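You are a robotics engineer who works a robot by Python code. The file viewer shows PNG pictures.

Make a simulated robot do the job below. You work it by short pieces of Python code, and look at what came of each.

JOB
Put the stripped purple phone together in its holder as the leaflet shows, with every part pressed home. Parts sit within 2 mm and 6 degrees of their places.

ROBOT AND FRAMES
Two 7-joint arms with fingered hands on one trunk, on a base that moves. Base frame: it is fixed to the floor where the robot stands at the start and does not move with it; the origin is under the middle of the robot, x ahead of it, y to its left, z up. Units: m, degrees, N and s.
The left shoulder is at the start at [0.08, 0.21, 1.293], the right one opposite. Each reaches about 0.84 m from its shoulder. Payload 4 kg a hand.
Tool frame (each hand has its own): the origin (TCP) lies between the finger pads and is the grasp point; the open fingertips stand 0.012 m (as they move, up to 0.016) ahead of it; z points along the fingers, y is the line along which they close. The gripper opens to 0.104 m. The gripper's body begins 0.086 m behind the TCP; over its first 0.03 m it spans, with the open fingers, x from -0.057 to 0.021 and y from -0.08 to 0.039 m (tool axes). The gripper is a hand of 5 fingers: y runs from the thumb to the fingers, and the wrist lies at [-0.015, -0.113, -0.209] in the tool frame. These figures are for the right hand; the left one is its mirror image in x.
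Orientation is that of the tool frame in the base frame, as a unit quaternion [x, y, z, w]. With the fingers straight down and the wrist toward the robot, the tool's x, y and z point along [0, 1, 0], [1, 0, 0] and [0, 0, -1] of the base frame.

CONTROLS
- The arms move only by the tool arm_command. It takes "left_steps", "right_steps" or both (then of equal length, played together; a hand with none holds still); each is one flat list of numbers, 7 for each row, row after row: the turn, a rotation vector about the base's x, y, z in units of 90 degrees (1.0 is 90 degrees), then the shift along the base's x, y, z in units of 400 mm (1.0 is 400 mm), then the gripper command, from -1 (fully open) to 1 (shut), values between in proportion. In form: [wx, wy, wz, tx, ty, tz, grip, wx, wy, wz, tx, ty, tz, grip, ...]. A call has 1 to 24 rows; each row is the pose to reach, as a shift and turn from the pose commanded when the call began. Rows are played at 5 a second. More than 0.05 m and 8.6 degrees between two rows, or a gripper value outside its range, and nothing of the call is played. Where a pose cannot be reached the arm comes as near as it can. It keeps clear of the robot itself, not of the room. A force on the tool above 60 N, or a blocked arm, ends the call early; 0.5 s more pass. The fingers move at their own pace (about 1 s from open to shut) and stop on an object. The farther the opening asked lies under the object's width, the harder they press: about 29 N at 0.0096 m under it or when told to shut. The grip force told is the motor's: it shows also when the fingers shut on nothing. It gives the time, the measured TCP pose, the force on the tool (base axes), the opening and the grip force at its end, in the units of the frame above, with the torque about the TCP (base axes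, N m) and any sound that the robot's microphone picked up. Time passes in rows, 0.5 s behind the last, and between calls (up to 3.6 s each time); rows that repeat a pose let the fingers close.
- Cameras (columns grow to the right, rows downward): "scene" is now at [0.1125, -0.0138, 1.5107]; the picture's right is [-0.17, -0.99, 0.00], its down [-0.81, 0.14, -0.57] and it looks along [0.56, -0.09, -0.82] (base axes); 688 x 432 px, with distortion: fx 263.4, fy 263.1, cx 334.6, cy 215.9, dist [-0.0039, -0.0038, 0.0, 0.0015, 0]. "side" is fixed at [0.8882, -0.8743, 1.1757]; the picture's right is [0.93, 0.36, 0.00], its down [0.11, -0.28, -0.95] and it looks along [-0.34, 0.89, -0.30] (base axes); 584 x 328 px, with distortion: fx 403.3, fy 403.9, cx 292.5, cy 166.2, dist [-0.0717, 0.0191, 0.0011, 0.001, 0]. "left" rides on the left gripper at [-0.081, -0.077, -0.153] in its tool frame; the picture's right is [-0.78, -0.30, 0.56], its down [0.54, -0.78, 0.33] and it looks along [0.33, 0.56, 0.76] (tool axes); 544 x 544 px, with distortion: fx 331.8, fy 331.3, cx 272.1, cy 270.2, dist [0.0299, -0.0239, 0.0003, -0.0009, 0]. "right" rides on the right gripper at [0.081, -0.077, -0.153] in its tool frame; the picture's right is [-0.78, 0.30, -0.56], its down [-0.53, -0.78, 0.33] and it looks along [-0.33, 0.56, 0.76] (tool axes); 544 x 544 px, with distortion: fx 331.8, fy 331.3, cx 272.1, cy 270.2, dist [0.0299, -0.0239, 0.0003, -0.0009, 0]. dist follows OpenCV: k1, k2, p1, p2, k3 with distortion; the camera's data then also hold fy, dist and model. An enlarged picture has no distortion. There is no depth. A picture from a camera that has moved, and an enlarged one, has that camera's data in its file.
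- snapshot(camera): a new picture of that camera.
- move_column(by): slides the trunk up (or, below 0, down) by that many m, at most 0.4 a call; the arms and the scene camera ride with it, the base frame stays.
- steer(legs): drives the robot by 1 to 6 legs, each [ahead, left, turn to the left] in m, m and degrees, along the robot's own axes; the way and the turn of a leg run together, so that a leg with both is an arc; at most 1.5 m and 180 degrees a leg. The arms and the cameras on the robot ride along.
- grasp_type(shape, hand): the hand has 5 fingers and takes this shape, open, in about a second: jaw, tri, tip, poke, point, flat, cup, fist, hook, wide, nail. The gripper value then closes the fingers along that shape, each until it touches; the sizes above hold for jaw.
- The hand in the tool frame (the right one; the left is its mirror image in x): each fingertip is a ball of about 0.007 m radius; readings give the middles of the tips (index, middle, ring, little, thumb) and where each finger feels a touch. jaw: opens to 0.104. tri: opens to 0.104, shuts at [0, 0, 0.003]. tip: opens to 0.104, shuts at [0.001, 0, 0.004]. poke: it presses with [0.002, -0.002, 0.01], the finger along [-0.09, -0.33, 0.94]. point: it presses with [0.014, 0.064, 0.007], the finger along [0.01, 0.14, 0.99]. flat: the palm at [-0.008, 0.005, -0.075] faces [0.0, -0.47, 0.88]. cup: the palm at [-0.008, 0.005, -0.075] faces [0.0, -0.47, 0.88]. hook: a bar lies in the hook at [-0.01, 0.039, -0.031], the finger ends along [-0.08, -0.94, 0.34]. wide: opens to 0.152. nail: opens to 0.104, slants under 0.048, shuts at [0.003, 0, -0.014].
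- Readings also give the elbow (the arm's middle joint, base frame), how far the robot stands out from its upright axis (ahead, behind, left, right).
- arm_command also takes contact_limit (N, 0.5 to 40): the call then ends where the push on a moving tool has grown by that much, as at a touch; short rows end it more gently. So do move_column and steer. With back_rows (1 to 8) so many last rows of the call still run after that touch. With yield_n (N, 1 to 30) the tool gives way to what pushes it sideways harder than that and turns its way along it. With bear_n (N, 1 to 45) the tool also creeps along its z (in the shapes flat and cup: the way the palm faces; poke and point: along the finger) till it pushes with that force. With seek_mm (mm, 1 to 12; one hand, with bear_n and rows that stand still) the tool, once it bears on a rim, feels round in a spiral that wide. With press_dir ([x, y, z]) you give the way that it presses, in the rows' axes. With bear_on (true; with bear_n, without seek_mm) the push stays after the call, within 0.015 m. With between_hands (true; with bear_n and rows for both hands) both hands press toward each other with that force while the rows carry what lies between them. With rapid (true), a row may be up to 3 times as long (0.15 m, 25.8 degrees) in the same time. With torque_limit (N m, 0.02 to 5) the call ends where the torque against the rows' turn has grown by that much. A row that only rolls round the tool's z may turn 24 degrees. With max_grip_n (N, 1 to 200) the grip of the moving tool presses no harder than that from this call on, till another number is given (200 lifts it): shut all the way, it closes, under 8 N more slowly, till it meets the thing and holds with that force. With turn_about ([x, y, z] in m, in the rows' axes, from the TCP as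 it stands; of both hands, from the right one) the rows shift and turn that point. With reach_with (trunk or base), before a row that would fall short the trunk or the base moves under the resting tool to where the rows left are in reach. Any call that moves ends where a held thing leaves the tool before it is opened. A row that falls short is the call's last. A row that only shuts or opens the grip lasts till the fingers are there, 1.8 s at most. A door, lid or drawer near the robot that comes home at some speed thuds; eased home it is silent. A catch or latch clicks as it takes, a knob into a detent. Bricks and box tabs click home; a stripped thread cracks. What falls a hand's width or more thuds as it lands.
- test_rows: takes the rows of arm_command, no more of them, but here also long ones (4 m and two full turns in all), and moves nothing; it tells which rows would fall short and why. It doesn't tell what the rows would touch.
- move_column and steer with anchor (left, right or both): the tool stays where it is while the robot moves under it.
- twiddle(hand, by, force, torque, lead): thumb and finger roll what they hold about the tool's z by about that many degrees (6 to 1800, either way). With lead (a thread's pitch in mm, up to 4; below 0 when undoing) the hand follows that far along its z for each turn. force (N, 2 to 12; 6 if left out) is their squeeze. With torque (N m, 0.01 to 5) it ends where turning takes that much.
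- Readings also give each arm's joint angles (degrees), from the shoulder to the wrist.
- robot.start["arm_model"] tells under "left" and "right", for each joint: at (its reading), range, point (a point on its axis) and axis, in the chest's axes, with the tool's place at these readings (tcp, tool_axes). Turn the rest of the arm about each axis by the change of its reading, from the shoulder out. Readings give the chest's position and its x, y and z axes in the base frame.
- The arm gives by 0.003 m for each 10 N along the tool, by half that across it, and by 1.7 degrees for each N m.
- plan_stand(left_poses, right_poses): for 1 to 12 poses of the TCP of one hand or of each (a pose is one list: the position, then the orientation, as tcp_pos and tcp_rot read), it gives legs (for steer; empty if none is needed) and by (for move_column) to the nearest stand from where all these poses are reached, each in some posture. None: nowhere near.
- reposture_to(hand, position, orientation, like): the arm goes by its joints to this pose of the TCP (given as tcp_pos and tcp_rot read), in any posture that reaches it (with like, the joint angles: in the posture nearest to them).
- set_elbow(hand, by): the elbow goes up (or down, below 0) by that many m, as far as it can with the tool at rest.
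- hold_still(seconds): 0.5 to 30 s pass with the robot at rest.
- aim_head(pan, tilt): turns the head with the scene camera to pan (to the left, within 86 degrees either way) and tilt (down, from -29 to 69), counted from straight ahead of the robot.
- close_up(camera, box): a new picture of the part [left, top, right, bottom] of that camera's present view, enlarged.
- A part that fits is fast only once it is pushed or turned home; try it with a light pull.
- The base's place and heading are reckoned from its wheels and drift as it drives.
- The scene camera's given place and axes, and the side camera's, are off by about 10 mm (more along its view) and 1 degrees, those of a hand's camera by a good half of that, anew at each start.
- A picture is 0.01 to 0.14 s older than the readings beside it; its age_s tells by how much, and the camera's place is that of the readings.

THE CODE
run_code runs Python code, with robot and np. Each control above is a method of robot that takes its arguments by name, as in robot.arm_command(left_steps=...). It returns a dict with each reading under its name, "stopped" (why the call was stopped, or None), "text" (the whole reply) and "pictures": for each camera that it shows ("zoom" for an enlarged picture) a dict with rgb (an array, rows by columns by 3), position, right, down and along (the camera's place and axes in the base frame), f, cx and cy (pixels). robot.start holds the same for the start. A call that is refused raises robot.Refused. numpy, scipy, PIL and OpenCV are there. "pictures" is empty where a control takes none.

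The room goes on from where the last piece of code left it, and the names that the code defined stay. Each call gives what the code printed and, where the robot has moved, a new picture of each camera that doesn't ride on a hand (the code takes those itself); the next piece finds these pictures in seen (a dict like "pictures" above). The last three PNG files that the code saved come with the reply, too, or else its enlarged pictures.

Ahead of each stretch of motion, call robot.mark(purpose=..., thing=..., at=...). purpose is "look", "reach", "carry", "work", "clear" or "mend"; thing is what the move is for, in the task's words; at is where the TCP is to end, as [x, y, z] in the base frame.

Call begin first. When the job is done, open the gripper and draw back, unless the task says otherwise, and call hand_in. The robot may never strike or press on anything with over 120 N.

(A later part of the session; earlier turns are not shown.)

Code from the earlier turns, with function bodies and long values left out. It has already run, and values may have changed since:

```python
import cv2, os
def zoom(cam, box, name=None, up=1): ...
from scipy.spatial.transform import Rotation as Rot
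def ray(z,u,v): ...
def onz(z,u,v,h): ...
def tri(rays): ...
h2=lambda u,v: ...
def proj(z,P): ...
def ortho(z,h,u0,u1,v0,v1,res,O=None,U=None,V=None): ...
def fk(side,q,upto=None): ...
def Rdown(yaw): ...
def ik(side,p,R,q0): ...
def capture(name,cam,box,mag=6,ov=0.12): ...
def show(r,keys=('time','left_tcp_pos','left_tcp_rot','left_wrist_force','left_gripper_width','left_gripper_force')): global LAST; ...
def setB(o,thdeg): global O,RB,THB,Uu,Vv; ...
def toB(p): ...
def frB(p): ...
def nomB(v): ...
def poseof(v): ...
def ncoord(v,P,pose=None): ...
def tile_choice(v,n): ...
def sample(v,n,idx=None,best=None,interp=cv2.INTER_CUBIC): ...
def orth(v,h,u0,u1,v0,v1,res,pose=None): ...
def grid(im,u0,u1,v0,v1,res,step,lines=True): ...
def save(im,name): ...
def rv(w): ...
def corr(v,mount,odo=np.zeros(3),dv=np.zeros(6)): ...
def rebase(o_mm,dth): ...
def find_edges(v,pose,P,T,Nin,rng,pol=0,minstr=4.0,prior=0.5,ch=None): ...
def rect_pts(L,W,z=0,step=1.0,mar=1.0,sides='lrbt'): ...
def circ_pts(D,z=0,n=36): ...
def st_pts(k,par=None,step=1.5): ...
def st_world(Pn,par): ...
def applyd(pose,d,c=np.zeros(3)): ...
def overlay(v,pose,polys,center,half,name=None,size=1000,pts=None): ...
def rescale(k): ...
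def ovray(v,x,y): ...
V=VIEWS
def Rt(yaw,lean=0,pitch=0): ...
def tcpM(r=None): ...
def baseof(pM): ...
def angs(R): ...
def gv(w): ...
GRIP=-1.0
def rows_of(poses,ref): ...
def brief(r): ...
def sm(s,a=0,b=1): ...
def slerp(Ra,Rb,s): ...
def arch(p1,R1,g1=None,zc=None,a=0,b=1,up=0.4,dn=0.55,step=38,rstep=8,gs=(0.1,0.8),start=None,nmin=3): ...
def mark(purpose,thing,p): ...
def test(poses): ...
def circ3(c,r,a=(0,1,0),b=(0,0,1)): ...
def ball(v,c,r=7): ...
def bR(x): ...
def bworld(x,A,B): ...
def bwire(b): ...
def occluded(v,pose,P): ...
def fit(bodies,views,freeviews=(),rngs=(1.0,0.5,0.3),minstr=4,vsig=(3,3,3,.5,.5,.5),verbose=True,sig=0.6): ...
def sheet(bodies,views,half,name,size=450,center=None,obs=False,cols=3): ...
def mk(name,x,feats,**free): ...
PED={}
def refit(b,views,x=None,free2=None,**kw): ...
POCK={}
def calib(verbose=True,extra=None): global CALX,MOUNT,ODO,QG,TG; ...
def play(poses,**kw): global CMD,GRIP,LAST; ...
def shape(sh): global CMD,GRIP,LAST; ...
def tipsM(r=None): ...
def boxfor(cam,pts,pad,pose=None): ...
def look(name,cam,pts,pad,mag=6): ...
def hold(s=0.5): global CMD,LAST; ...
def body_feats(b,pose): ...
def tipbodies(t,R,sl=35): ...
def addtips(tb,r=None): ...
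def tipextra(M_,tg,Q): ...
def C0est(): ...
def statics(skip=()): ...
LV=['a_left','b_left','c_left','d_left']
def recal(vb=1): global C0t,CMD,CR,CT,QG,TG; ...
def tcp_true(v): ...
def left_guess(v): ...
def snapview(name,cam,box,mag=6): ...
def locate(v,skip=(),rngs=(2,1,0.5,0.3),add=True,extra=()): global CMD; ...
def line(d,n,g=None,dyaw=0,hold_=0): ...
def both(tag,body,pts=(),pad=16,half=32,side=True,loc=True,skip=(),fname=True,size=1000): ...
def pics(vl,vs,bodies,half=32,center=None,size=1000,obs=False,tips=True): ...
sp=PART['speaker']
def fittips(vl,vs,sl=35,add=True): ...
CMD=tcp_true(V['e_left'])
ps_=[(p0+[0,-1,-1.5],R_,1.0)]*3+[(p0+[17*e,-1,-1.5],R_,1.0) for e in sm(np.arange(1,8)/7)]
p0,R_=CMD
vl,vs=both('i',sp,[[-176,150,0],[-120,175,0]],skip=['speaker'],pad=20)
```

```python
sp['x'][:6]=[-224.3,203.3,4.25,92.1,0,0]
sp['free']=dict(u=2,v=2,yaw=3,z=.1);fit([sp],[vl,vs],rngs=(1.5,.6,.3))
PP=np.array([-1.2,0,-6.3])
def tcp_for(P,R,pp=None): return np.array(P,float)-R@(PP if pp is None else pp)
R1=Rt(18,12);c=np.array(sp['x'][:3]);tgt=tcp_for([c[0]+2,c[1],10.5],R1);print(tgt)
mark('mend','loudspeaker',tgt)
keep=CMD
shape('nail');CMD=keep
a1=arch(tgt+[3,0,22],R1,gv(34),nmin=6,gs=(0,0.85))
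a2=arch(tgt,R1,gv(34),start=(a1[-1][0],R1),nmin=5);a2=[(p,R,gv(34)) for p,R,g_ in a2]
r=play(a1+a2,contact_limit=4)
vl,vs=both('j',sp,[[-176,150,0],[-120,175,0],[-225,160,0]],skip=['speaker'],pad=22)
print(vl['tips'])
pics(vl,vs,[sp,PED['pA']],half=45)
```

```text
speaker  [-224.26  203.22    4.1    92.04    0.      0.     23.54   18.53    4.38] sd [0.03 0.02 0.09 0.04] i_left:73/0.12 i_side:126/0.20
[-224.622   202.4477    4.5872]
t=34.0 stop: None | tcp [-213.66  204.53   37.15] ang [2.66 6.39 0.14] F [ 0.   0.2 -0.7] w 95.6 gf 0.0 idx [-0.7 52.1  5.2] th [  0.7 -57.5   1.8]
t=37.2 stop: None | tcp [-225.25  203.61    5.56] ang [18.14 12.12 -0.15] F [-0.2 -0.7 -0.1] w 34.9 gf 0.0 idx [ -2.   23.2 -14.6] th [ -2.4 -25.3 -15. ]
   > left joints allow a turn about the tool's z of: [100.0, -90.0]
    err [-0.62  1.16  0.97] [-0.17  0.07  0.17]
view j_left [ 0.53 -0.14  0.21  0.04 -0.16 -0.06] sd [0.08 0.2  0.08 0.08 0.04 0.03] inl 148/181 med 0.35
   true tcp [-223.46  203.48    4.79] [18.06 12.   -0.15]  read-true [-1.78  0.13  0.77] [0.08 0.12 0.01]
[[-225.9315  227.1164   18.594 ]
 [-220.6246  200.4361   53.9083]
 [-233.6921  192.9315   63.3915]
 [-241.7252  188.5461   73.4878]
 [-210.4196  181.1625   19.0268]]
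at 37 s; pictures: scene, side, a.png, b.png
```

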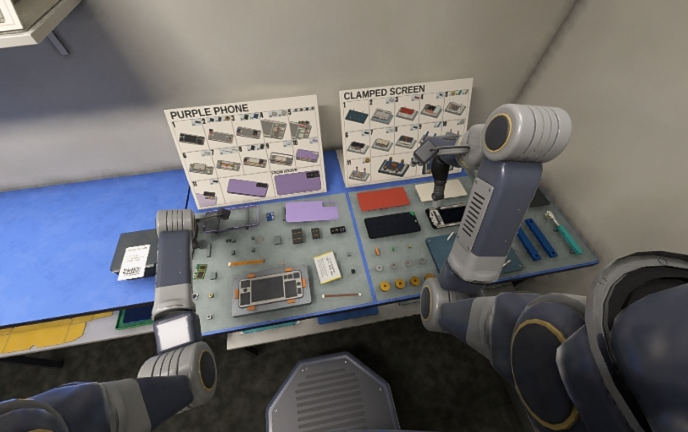

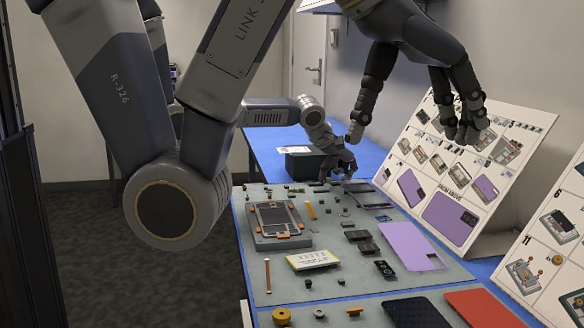

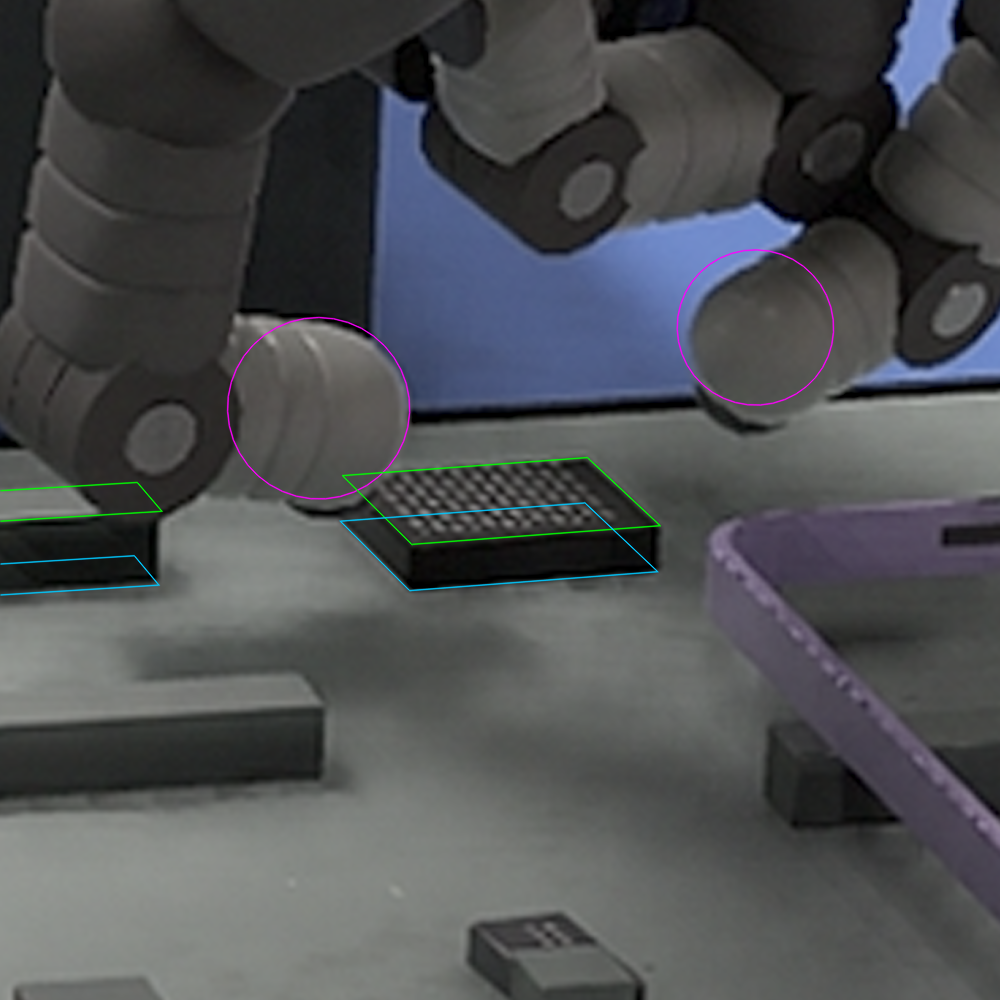

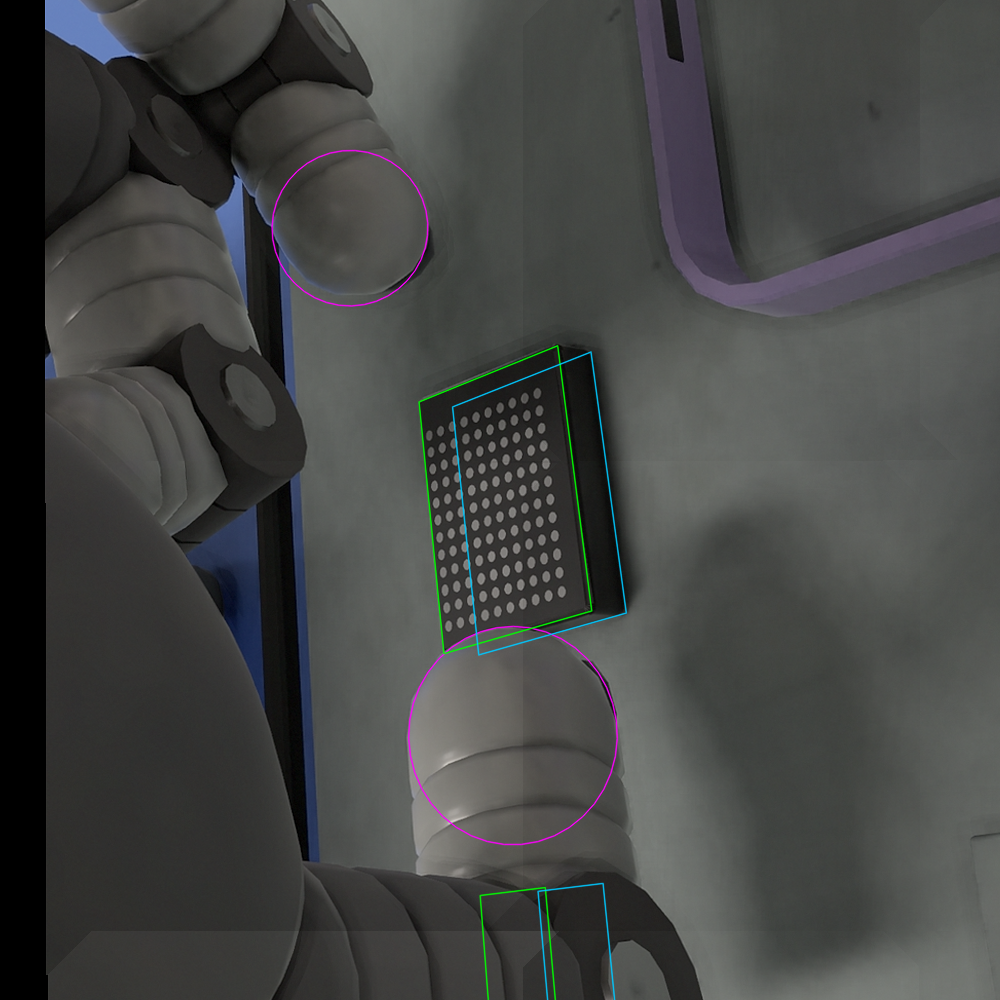

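```python
ms=fittips(vl,vs,75,add=False)
p,R=CMD;mid=((ms-p)@R).mean(0);print(mid)
PP=np.array([mid[0],0,-6.0])
R1=Rt(14,12);tgt=tcp_for([c[0]+2,c[1],7.5],R1);print(tgt,p)
ps_=arch(tgt,R1,nmin=3)+[(tgt-[0,0,1.5*i],R1,GRIP) for i in range(1,7)]
r=play(ps_,contact_limit=2.5)
vl,vs=both('k',sp,[[-176,150,0],[-120,175,0],[-225,160,0]],skip=['speaker'],pad=16)
print(vl['tips'][[0,4]])
pics(vl,vs,[sp,PED['pA']],half=38)
```

```text
tips in tool [[-1.94, 24.95, -12.92], [-1.49, -24.79, -13.83]] read [[-2.0, 23.2, -14.6], [-2.4, -25.3, -15.0]]
[ -1.713    0.0841 -13.3791]
[-225.0962  202.508     1.9873] [-223.4618  203.4791    4.7889]
t=39.9 stop: stopped in row 9 (left hand): the force on the tool changed by as much as was asked; the commanded pose now lies on the row's line, as far along as the tool got | tcp [-225.59  202.75   -4.84] ang [14.13 11.93  0.24] F [0.7 0.5 1.6] w 34.5 gf 0.1 idx [ -2.   23.2 -14.6] th [ -2.4 -25.3 -15. ]
   > left_touch: [[-0.0058, 0.0199, -0.0063], -, -, -, -]
   > left joints allow a turn about the tool's z of: [100.0, -90.0]
   > stopped in row 9 (left hand): the force on the tool changed by as much as was asked; the commanded pose now lies on the row's line, as far along as the tool got
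    err [-0.49  0.25  2.17] [ 0.24 -0.01  0.08]
view k_left [-1.67 -0.74  1.3  -0.02 -0.72 -0.14] sd [0.11 0.22 0.09 0.09 0.05 0.03] inl 110/144 med 0.34
   true tcp [-225.13  201.99   -5.47] [13.87 11.3   0.05]  read-true [-0.46  0.76  0.62] [0.26 0.63 0.19]
[[-226.0027  225.6572    8.4796]
 [-213.9287  178.6815    8.7506]]
at 40 s; pictures: scene, side, a.png, b.png
```

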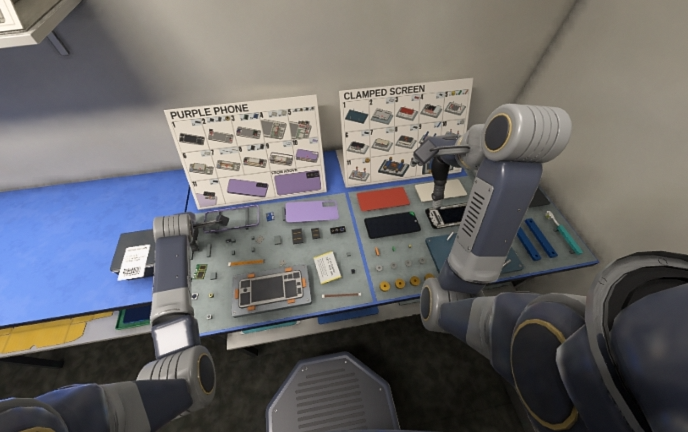

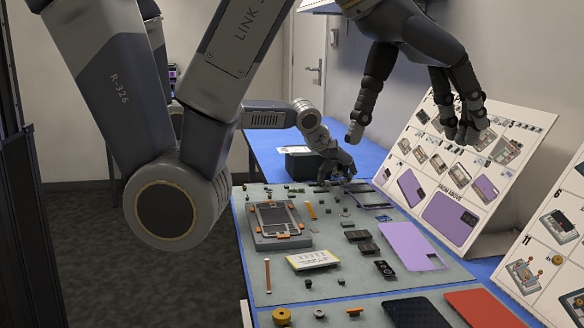

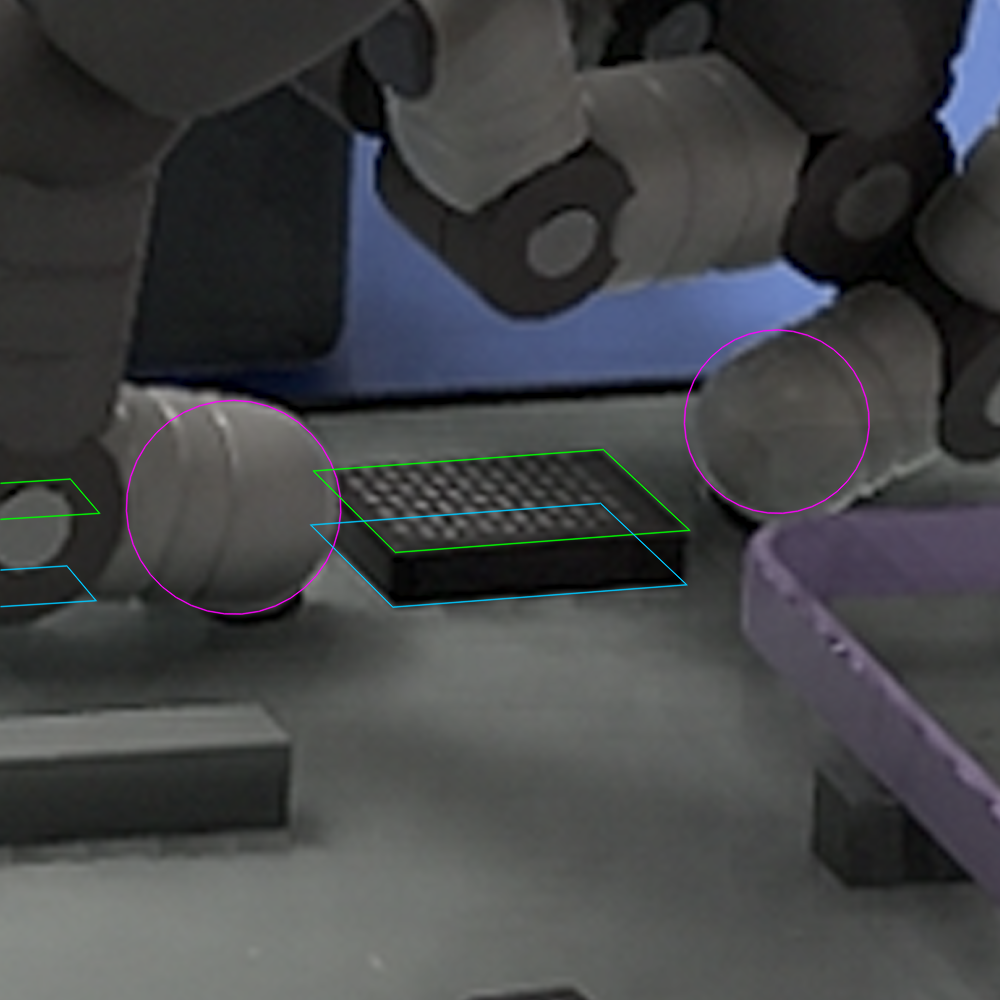

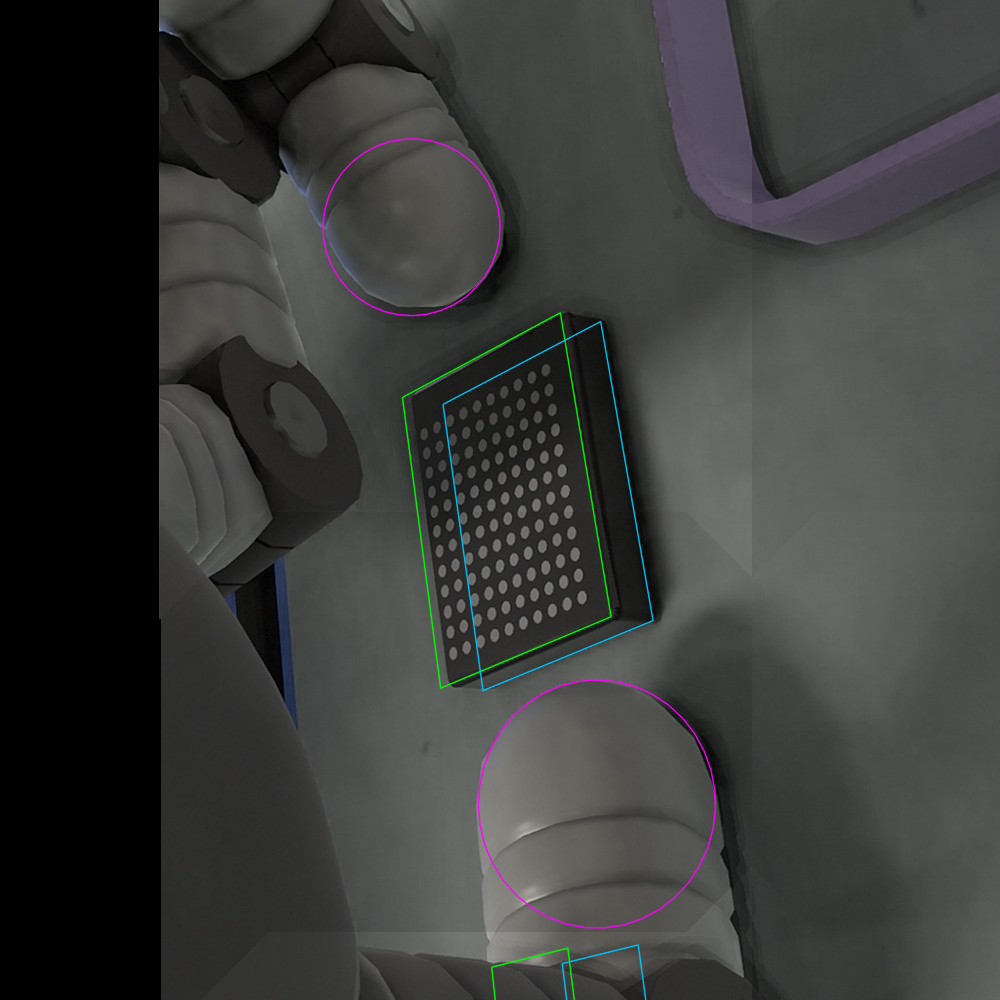

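```python
LV.remove('k_left')
mark('work','loudspeaker',CMD[0])
r=play([(CMD[0],CMD[1],1.0)]*2,max_grip_n=5,bear_n=2.5)
vl,vs=both('l',sp,[[-176,150,0],[-120,175,0],[-105,130,0]],skip=['speaker'],pad=16)
sp['x'][3]+=6
sp['free']=dict(u=2,v=2,yaw=8,z=1,rx=2,ry=2);fit([sp],[vl,vs],rngs=(2.5,1.5,.6,.3))
pics(vl,vs,[sp],half=28,tips=False)
```

```text
t=41.6 stop: None | tcp [-225.59  202.39   -4.44] ang [14.13 11.93  0.24] F [-0.  -1.1  4. ] w 19.5 gf 5.3 idx [ -3.   16.8 -13.2] th [ -2.8 -19.8 -15.3]
   > left_mean force: [-0.55, -0.06, 3.65]
   > left_touch: [[0.0007, 0.0122, -0.0086], -, -, -, [-0.0047, -0.0138, -0.0099]]
   > left joints allow a turn about the tool's z of: [100.0, -90.0]
    err [-0.46  0.4   1.02] [0.03 0.66 0.23]
view l_left [-0.07 -0.55  0.1  -0.02  0.08 -0.02] sd [0.06 0.17 0.07 0.07 0.03 0.02] inl 159/200 med 0.59
   true tcp [-225.49  201.54   -4.51] [14.04 12.07  0.27]  read-true [-0.09  0.85  0.06] [ 0.09 -0.14 -0.03]
speaker  [-223.94  201.61    4.03   98.14    0.12    0.41   23.54   18.53    4.38] sd [0.12 0.04 0.2  0.08 0.28 0.21] l_left:41/0.03 l_side:75/0.07
at 42 s; pictures: scene, side, a.png, b.png
```

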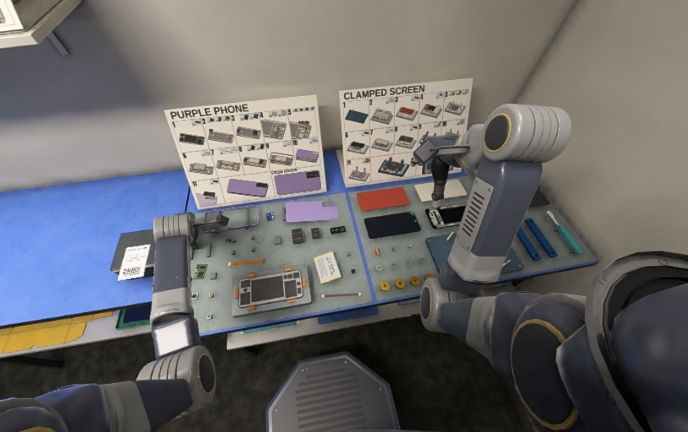

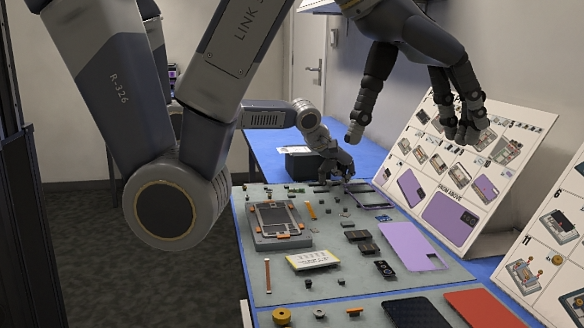

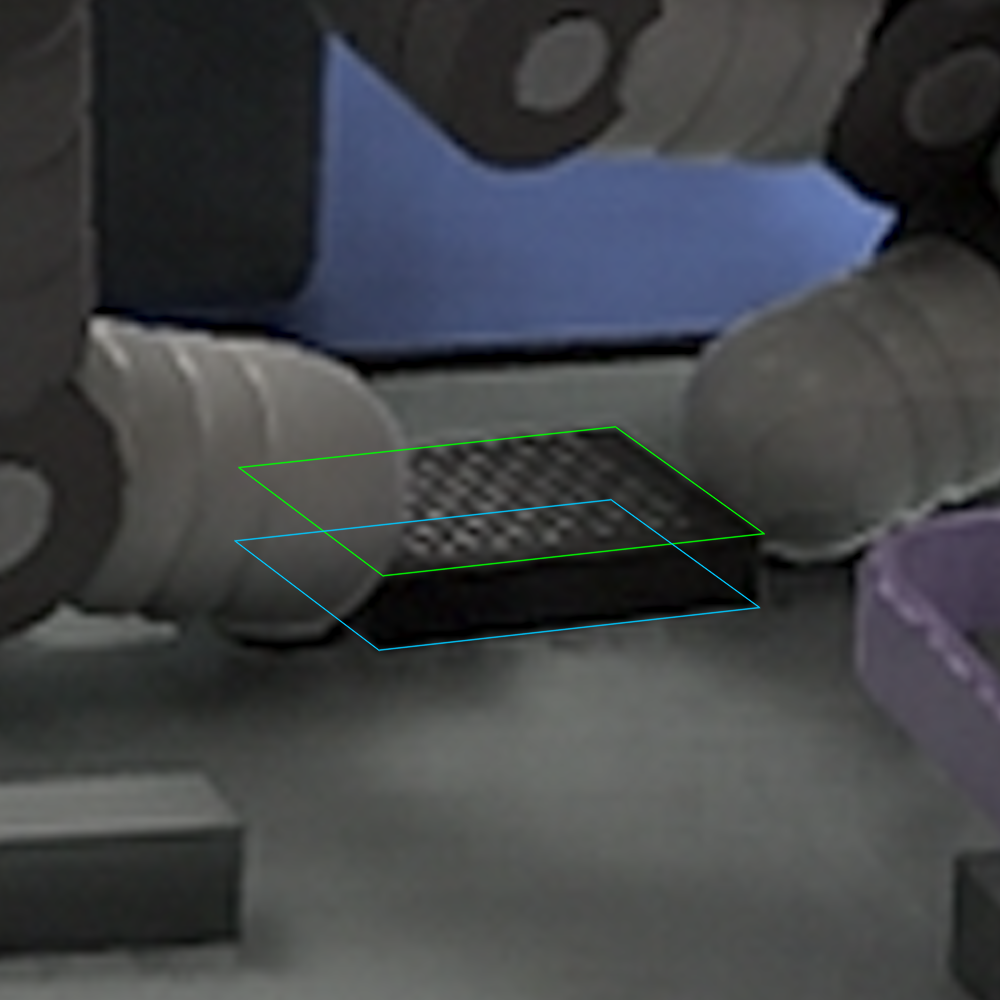

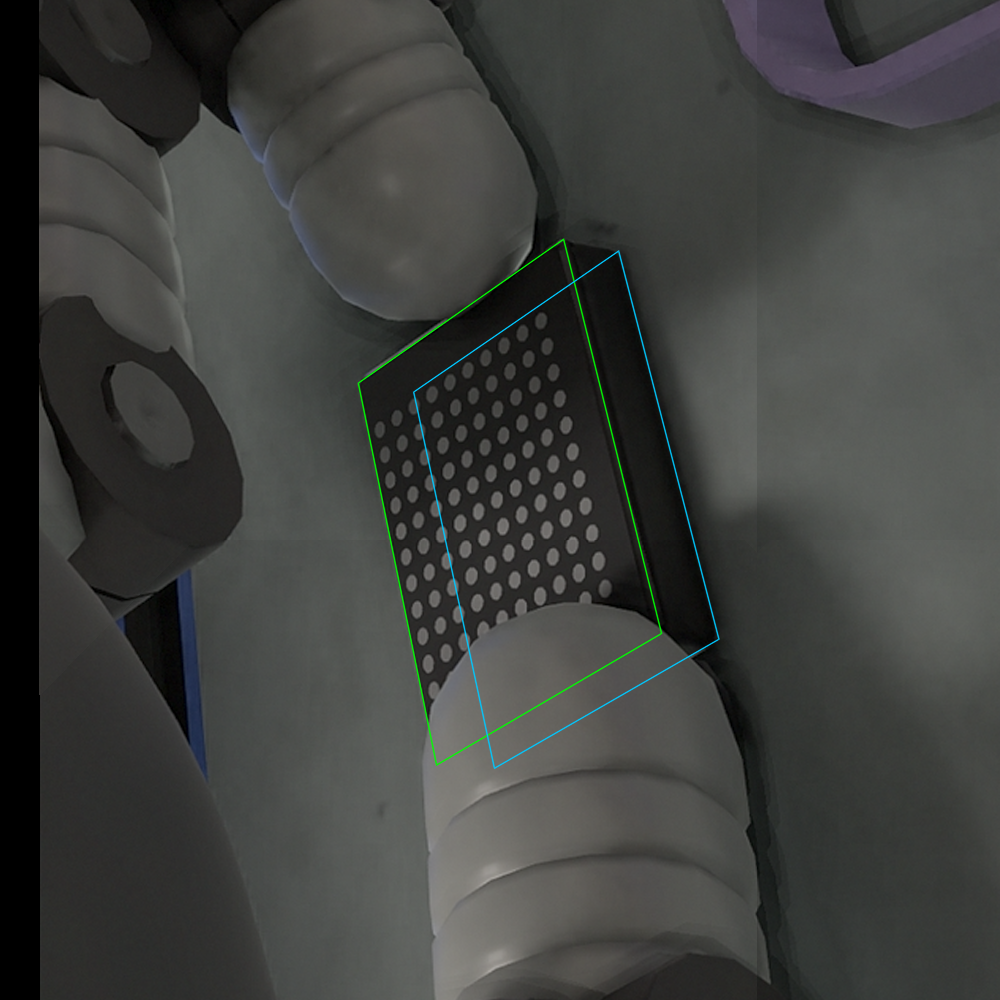

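```python
def inhand(b,pose=None):
    p,R=pose or CMD;x=np.array(b['x']);b['hold']=(R.T@(x[:3]-p),R.T@bR(x))
    print('   in hand',np.round(b['hold'][0],2))
def setpose(b,P,Rb):
    e=Rot.from_matrix(Rb).as_euler('ZXY',degrees=True);b['x'][:6]=[float(a) for a in list(P)+list(e)]
def predict(b,pose=None):
    p,R=pose or CMD;setpose(b,p+R@b['hold'][0],R@b['hold'][1])
inhand(sp)
mark('carry','loudspeaker',[-65,22.5,25])
r=play(line([0,0,13],4))
predict(sp)
vl,vs=both('m',sp,[[-176,150,0],[-120,175,0],[-105,130,0]],skip=['speaker'],pad=16)
predict(sp)
sp['free']=dict(u=2,v=2,yaw=8,z=2,rx=5,ry=5);fit([sp],[vl,vs],rngs=(2,1.2,.6,.3));inhand(sp)
pics(vl,vs,[sp],half=28,tips=False)
```

```text
in hand [ 0.3  -0.27 -8.67]
t=42.7 stop: None | tcp [-225.08  200.98    8.96] ang [14.13 11.93  0.24] F [1.1 0.6 0.9] w 18.3 gf 5.4 idx [ -2.5  15.9 -12.7] th [ -3.3 -17.7 -14.8]
   > left_touch: [[0.0014, 0.0113, -0.0084], -, -, -, [-0.0025, -0.0134, -0.0083]]
   > left joints allow a turn about the tool's z of: [100.0, -90.0]
    err [ 0.41 -0.56  0.46] [ 0.   -0.14  0.09]
view m_left [ 0.02  0.02 -0.15 -0.02  0.   -0.08] sd [0.07 0.2  0.08 0.08 0.04 0.02] inl 165/203 med 0.59
   true tcp [-225.69  201.2     7.54] [14.   12.07  0.16]  read-true [ 0.6  -0.22  1.41] [ 0.13 -0.14  0.08]
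speaker  [-223.92  201.13   15.3    99.23    0.92   -1.64   23.54   18.53    4.38] sd [0.06 0.05 0.18 0.06 0.1  0.22] m_left:66/0.08 m_side:71/0.20
   in hand [-0.04 -0.47 -7.94]
at 43 s; pictures: scene, side, a.png, b.png
```

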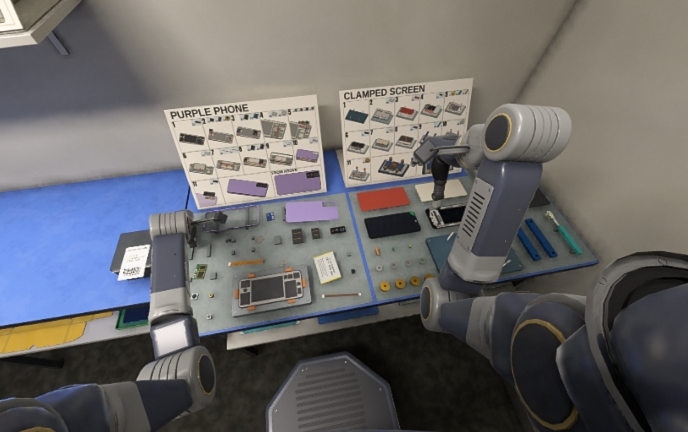

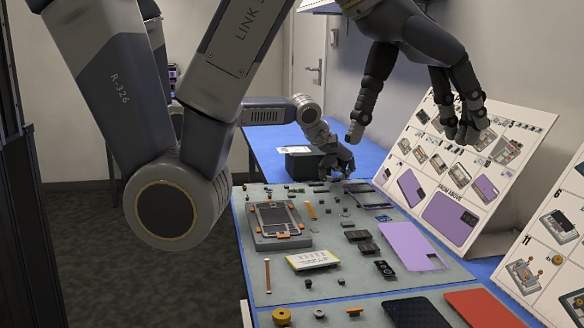

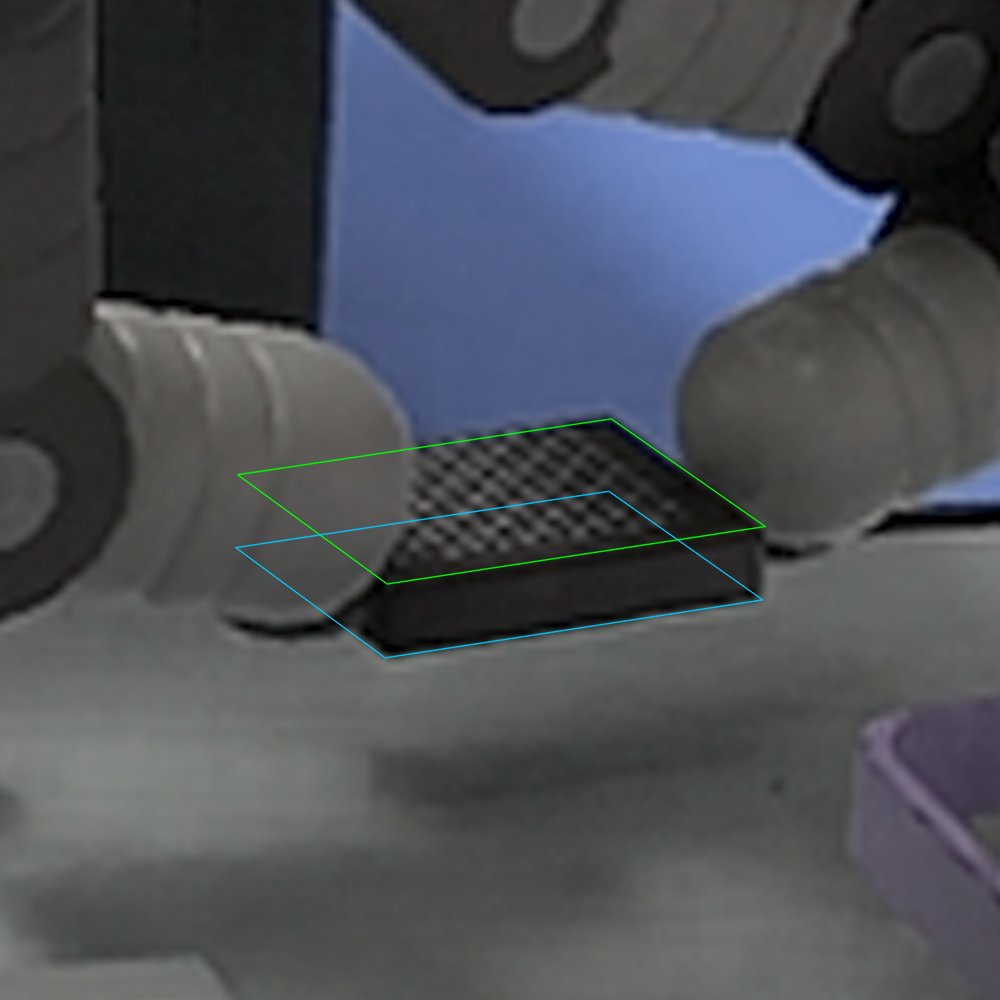

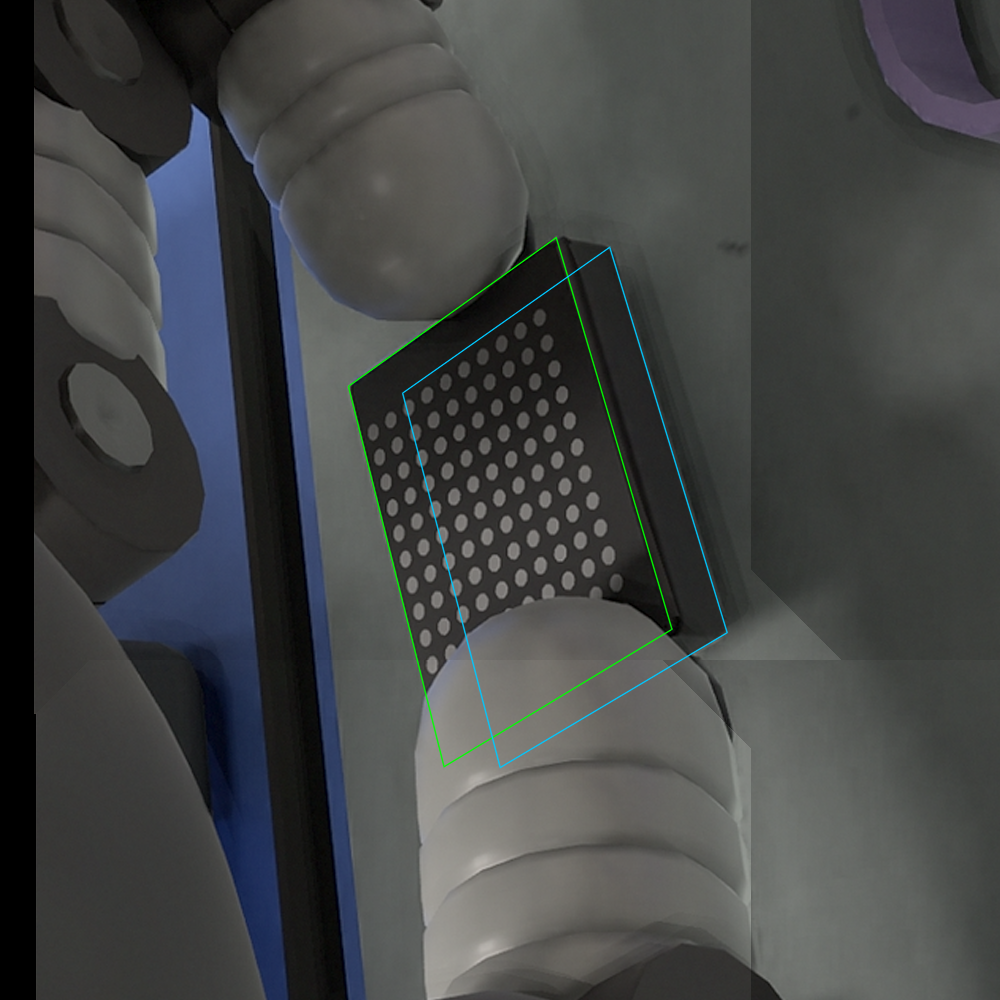

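```python
def trap(s,a=0,b=1,k=0.3):
    s=np.clip((np.asarray(s,float)-a)/(b-a),0,1);vm=1/(1-k)
    return np.where(s<k,vm*s*s/(2*k),np.where(s>1-k,1-vm*(1-s)**2/(2*k),vm*(s-k/2)))
def arch(p1,R1,g1=None,zc=None,a=0,b=1,up=0.35,dn=0.6,step=38,rstep=8.2,gs=(0.1,0.8),start=None,nmin=3,g0=None):
    p0,Ra=start or CMD;p1=np.array(p1,float);g0=GRIP if g0 is None else g0;g1=g0 if g1 is None else g1
    for n in range(nmin,25):
        s=np.arange(n+1)/n;e=trap(s,a,b);P=p0+(p1-p0)*e[:,None]
        if zc is None: P[:,2]=p0[2]+(p1[2]-p0[2])*sm(s)
        else: P[:,2]=p0[2]+(zc-p0[2])*sm(s,0,up)+(p1[2]-zc)*sm(s,dn,1)
        ang=np.linalg.norm(Rot.from_matrix(R1@Ra.T).as_rotvec(degrees=True))
        if np.linalg.norm(np.diff(P,axis=0),axis=1).max()<=step and (np.diff(e)*ang).max()<=rstep: break
    return [(P[i],slerp(Ra,R1,e[i]),float(g0+(g1-g0)*np.clip((s[i]-gs[0])/(gs[1]-gs[0]),0,1))) for i in range(1,n+1)]
def tcp_place(b,P,yaw,level=True):
    Rb=rv([0,0,yaw]);R=Rb@b['hold'][1].T
    return np.array(P,float)-R@b['hold'][0],R
ZR=21.8
p1,R1=tcp_place(sp,[-65,22.5,ZR+4.4+5],0);print(p1,angs(R1))
ps_=arch(p1,R1,zc=42,a=0.08,b=0.88,up=0.3,dn=0.7);print(len(ps_));test(ps_)
```

```text
[-64.8727  24.107   23.4147] [-85.5733  11.2891  -1.589 ]
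22
every row is in reach
left fingertips at the last pose, as now bent (base frame): [[0.576, -0.114, 0.836], [0.567, -0.098, 0.882], [0.578, -0.087, 0.892], [0.585, -0.08, 0.899], [0.554, -0.087, 0.839]]
at 43 s; pictures: scene, side
```

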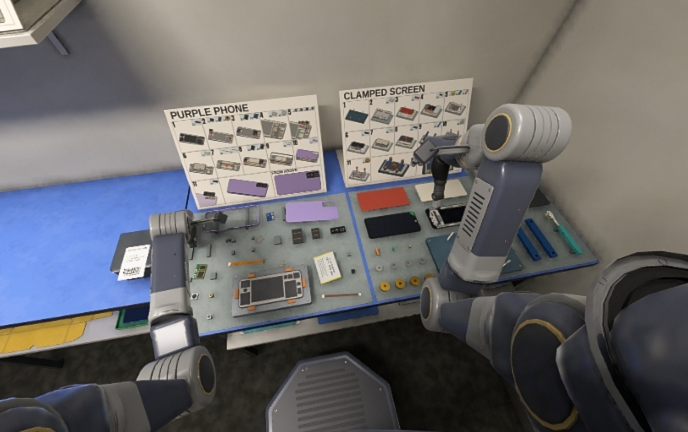

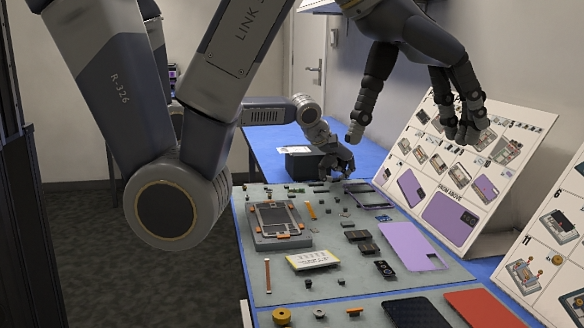

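```python
mark('carry','loudspeaker',p1)
r=play(ps_);print(r['left_elbow'],r['left_joint angles'])
predict(sp)
vl,vs=both('n',sp,[[-80,-35,22],[0,35,22],[0,-35,22]],skip=['speaker'],pad=12)
vc=look('n_scene','scene',[sp['x'][:3],[-80,-35,22],[0,35,22]],10)
predict(sp)
sp['free']=dict(u=2,v=2,yaw=8,z=.5,rx=2,ry=2);fit([sp],[vl],rngs=(2,1.2,.6,.3));inhand(sp)
pics(vl,vs,[sp,POCK['speaker']],half=28,tips=False)
overlay(vc,vc['pose'],bwire(sp)+bwire(POCK['speaker']),sp['x'][:3],35,'c.png',700);
```

```text
t=47.5 stop: None | tcp [-63.81  24.49  23.14] ang [-85.59  11.28  -1.36] F [-0.1  0.8 -0.6] w 19.4 gf 5.1 idx [ -3.5  16.5 -13.8] th [ -1.7 -19.4 -14.8]
   > left_touch: [[0.0012, 0.0107, -0.0078], -, -, -, [-0.0002, -0.014, -0.0071]]
   > left joints allow a turn about the tool's z of: [200.0, -70.0]
    err [ 1.06  0.38 -0.28] [ 0.   -0.23 -0.06]
[0.2747, -0.2451, 0.9958] [13.4, -0.7, -0.4, 95.0, 36.9, -89.1, -100.5]
view n_left [-0.44 -0.09 -0.22  0.28 -0.1   0.06] sd [0.04 0.06 0.09 0.03 0.02 0.01] inl 630/731 med 0.14
   true tcp [-63.75  24.51  23.28] [-85.54  11.49  -1.3 ]  read-true [-0.05 -0.02 -0.14] [-0.05 -0.21 -0.06]
speaker  [-64.66  22.55  31.15  -0.7    0.76  -3.29  23.54  18.53   4.38] sd [0.11 0.18 0.12 0.22 0.21 0.18] n_left:67/0.07
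   in hand [-0.28 -1.23 -8.07]
at 48 s; pictures: scene, side, a.png, b.png, c.png
```

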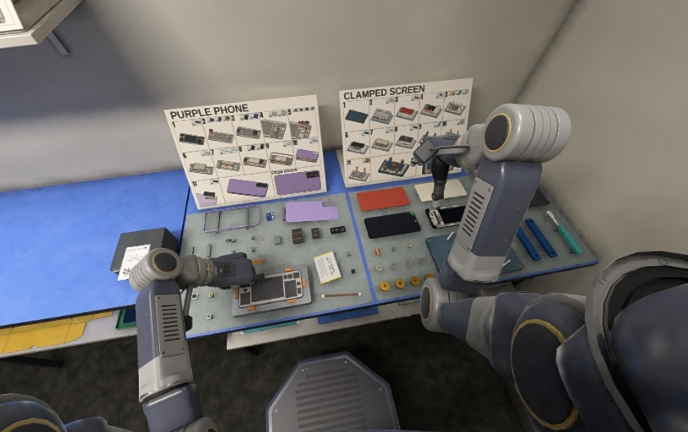

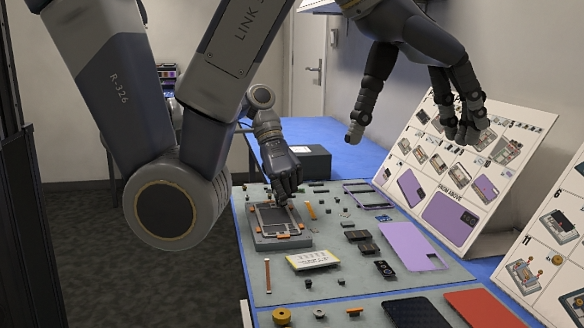

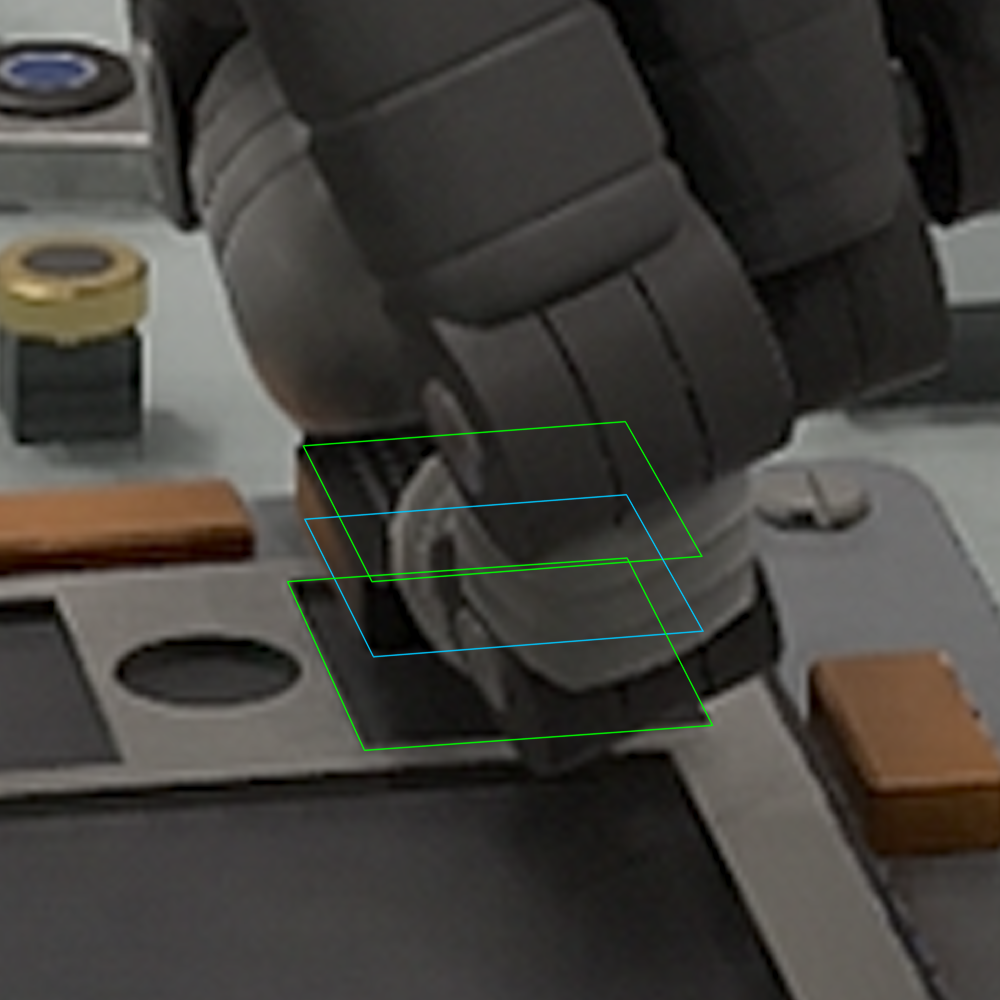

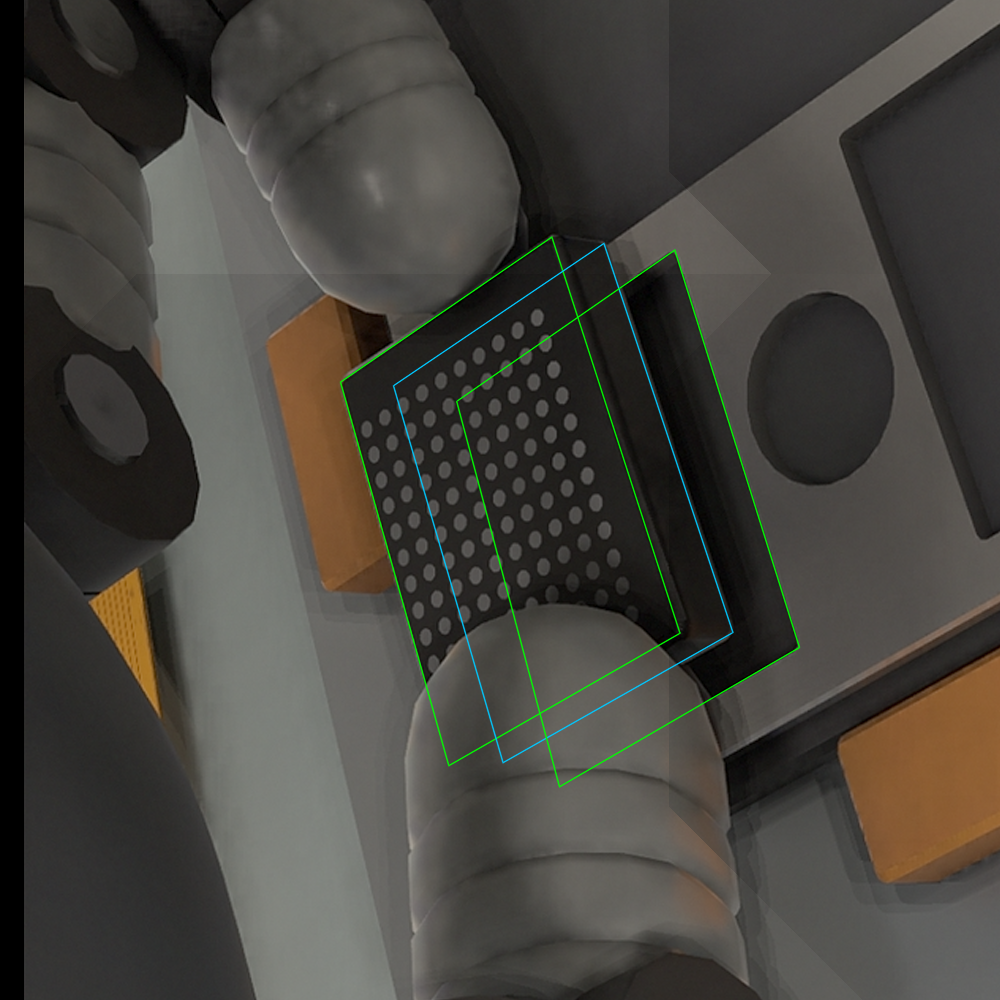

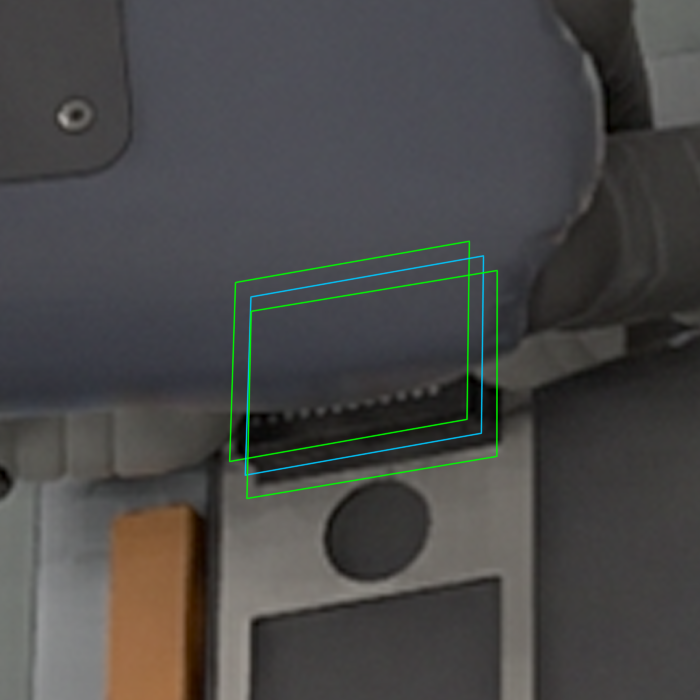

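```python
def local_orth(v,x,hl,hw,res=0.04,dz=0):
    x=np.array(x);a=np.arange(-hl,hl,res);b=np.arange(hw,-hw,-res)
    P=np.stack(list(np.meshgrid(a,b))+[np.full((len(b),len(a)),dz)],-1)@bR(x).T+x[:3]
    return np.clip(sample(v,ncoord(v,P)),0,255).astype(np.uint8)
def blobs(v,x,hl,hw,D,pol=1,res=0.04,thr=0.5,dz=0):
    im=local_orth(v,x,hl,hw,res,dz).astype(np.float32).mean(2)*pol
    g_=cv2.GaussianBlur(im,(0,0),D/res/3.5)-cv2.GaussianBlur(im,(0,0),D/res)
    mx=cv2.dilate(g_,np.ones((int(D/res),)*2));ys,xs=np.where((g_==mx)&(g_>thr*g_.max()))
    return np.stack([-hl+xs*res,hw-ys*res],1)
x0_=[-224.29,201.14,4.11,92.57,0,0,23.54,18.53,4.38]
B=blobs(V['b_left'],x0_,11.5,9,0.9);print(len(B));print(np.unique(np.round(B[:,0]*2)/2),np.unique(np.round(B[:,1]*2)/2))
save(np.hstack([local_orth(V[n],x0_,14,12) for n in ('b_left','p_left')]),'a.png')
_bf2=body_feats
def body_feats(b,pose):
    out=_bf2(b,pose)
    for kind,o in b['feats']:
        if kind=='dots':
            P,T,N=circ_pts(o['D'],0,o.get('n',6));C=np.array(o['c']);n=len(C)
            out.append(((C[:,None]+P[None]).reshape(-1,3),np.zeros((n*len(P),3)),np.tile(T,(n,1)),np.tile(N,(n,1)),o.get('pol',1),None))
    return out
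def gridfit(B,pitch):
    ij=np.round((B-B.min(0))/pitch);out=[]
    for k in (0,1):
        a=np.polyfit(ij[:,k],B[:,k],1);out.append((a,int(ij[:,k].max())+1,np.std(np.polyval(a,ij[:,k])-B[:,k])))
    return out
print(gridfit(B,1.65))
```

```text
120
[-9.5 -8.  -6.5 -4.5 -3.  -1.5  0.   1.5  2.   3.5  5.   6.5  8. ] [-6.5 -5.  -4.5 -3.  -1.5  0.   1.5  3.5  5.   6.5  8. ]
[(array([ 1.6072, -9.5012]), 12, np.float64(0.02219816102199356)), (array([ 1.6066, -6.3622]), 10, np.float64(0.020739039131737285))]
at 48 s; pictures: a.png
```

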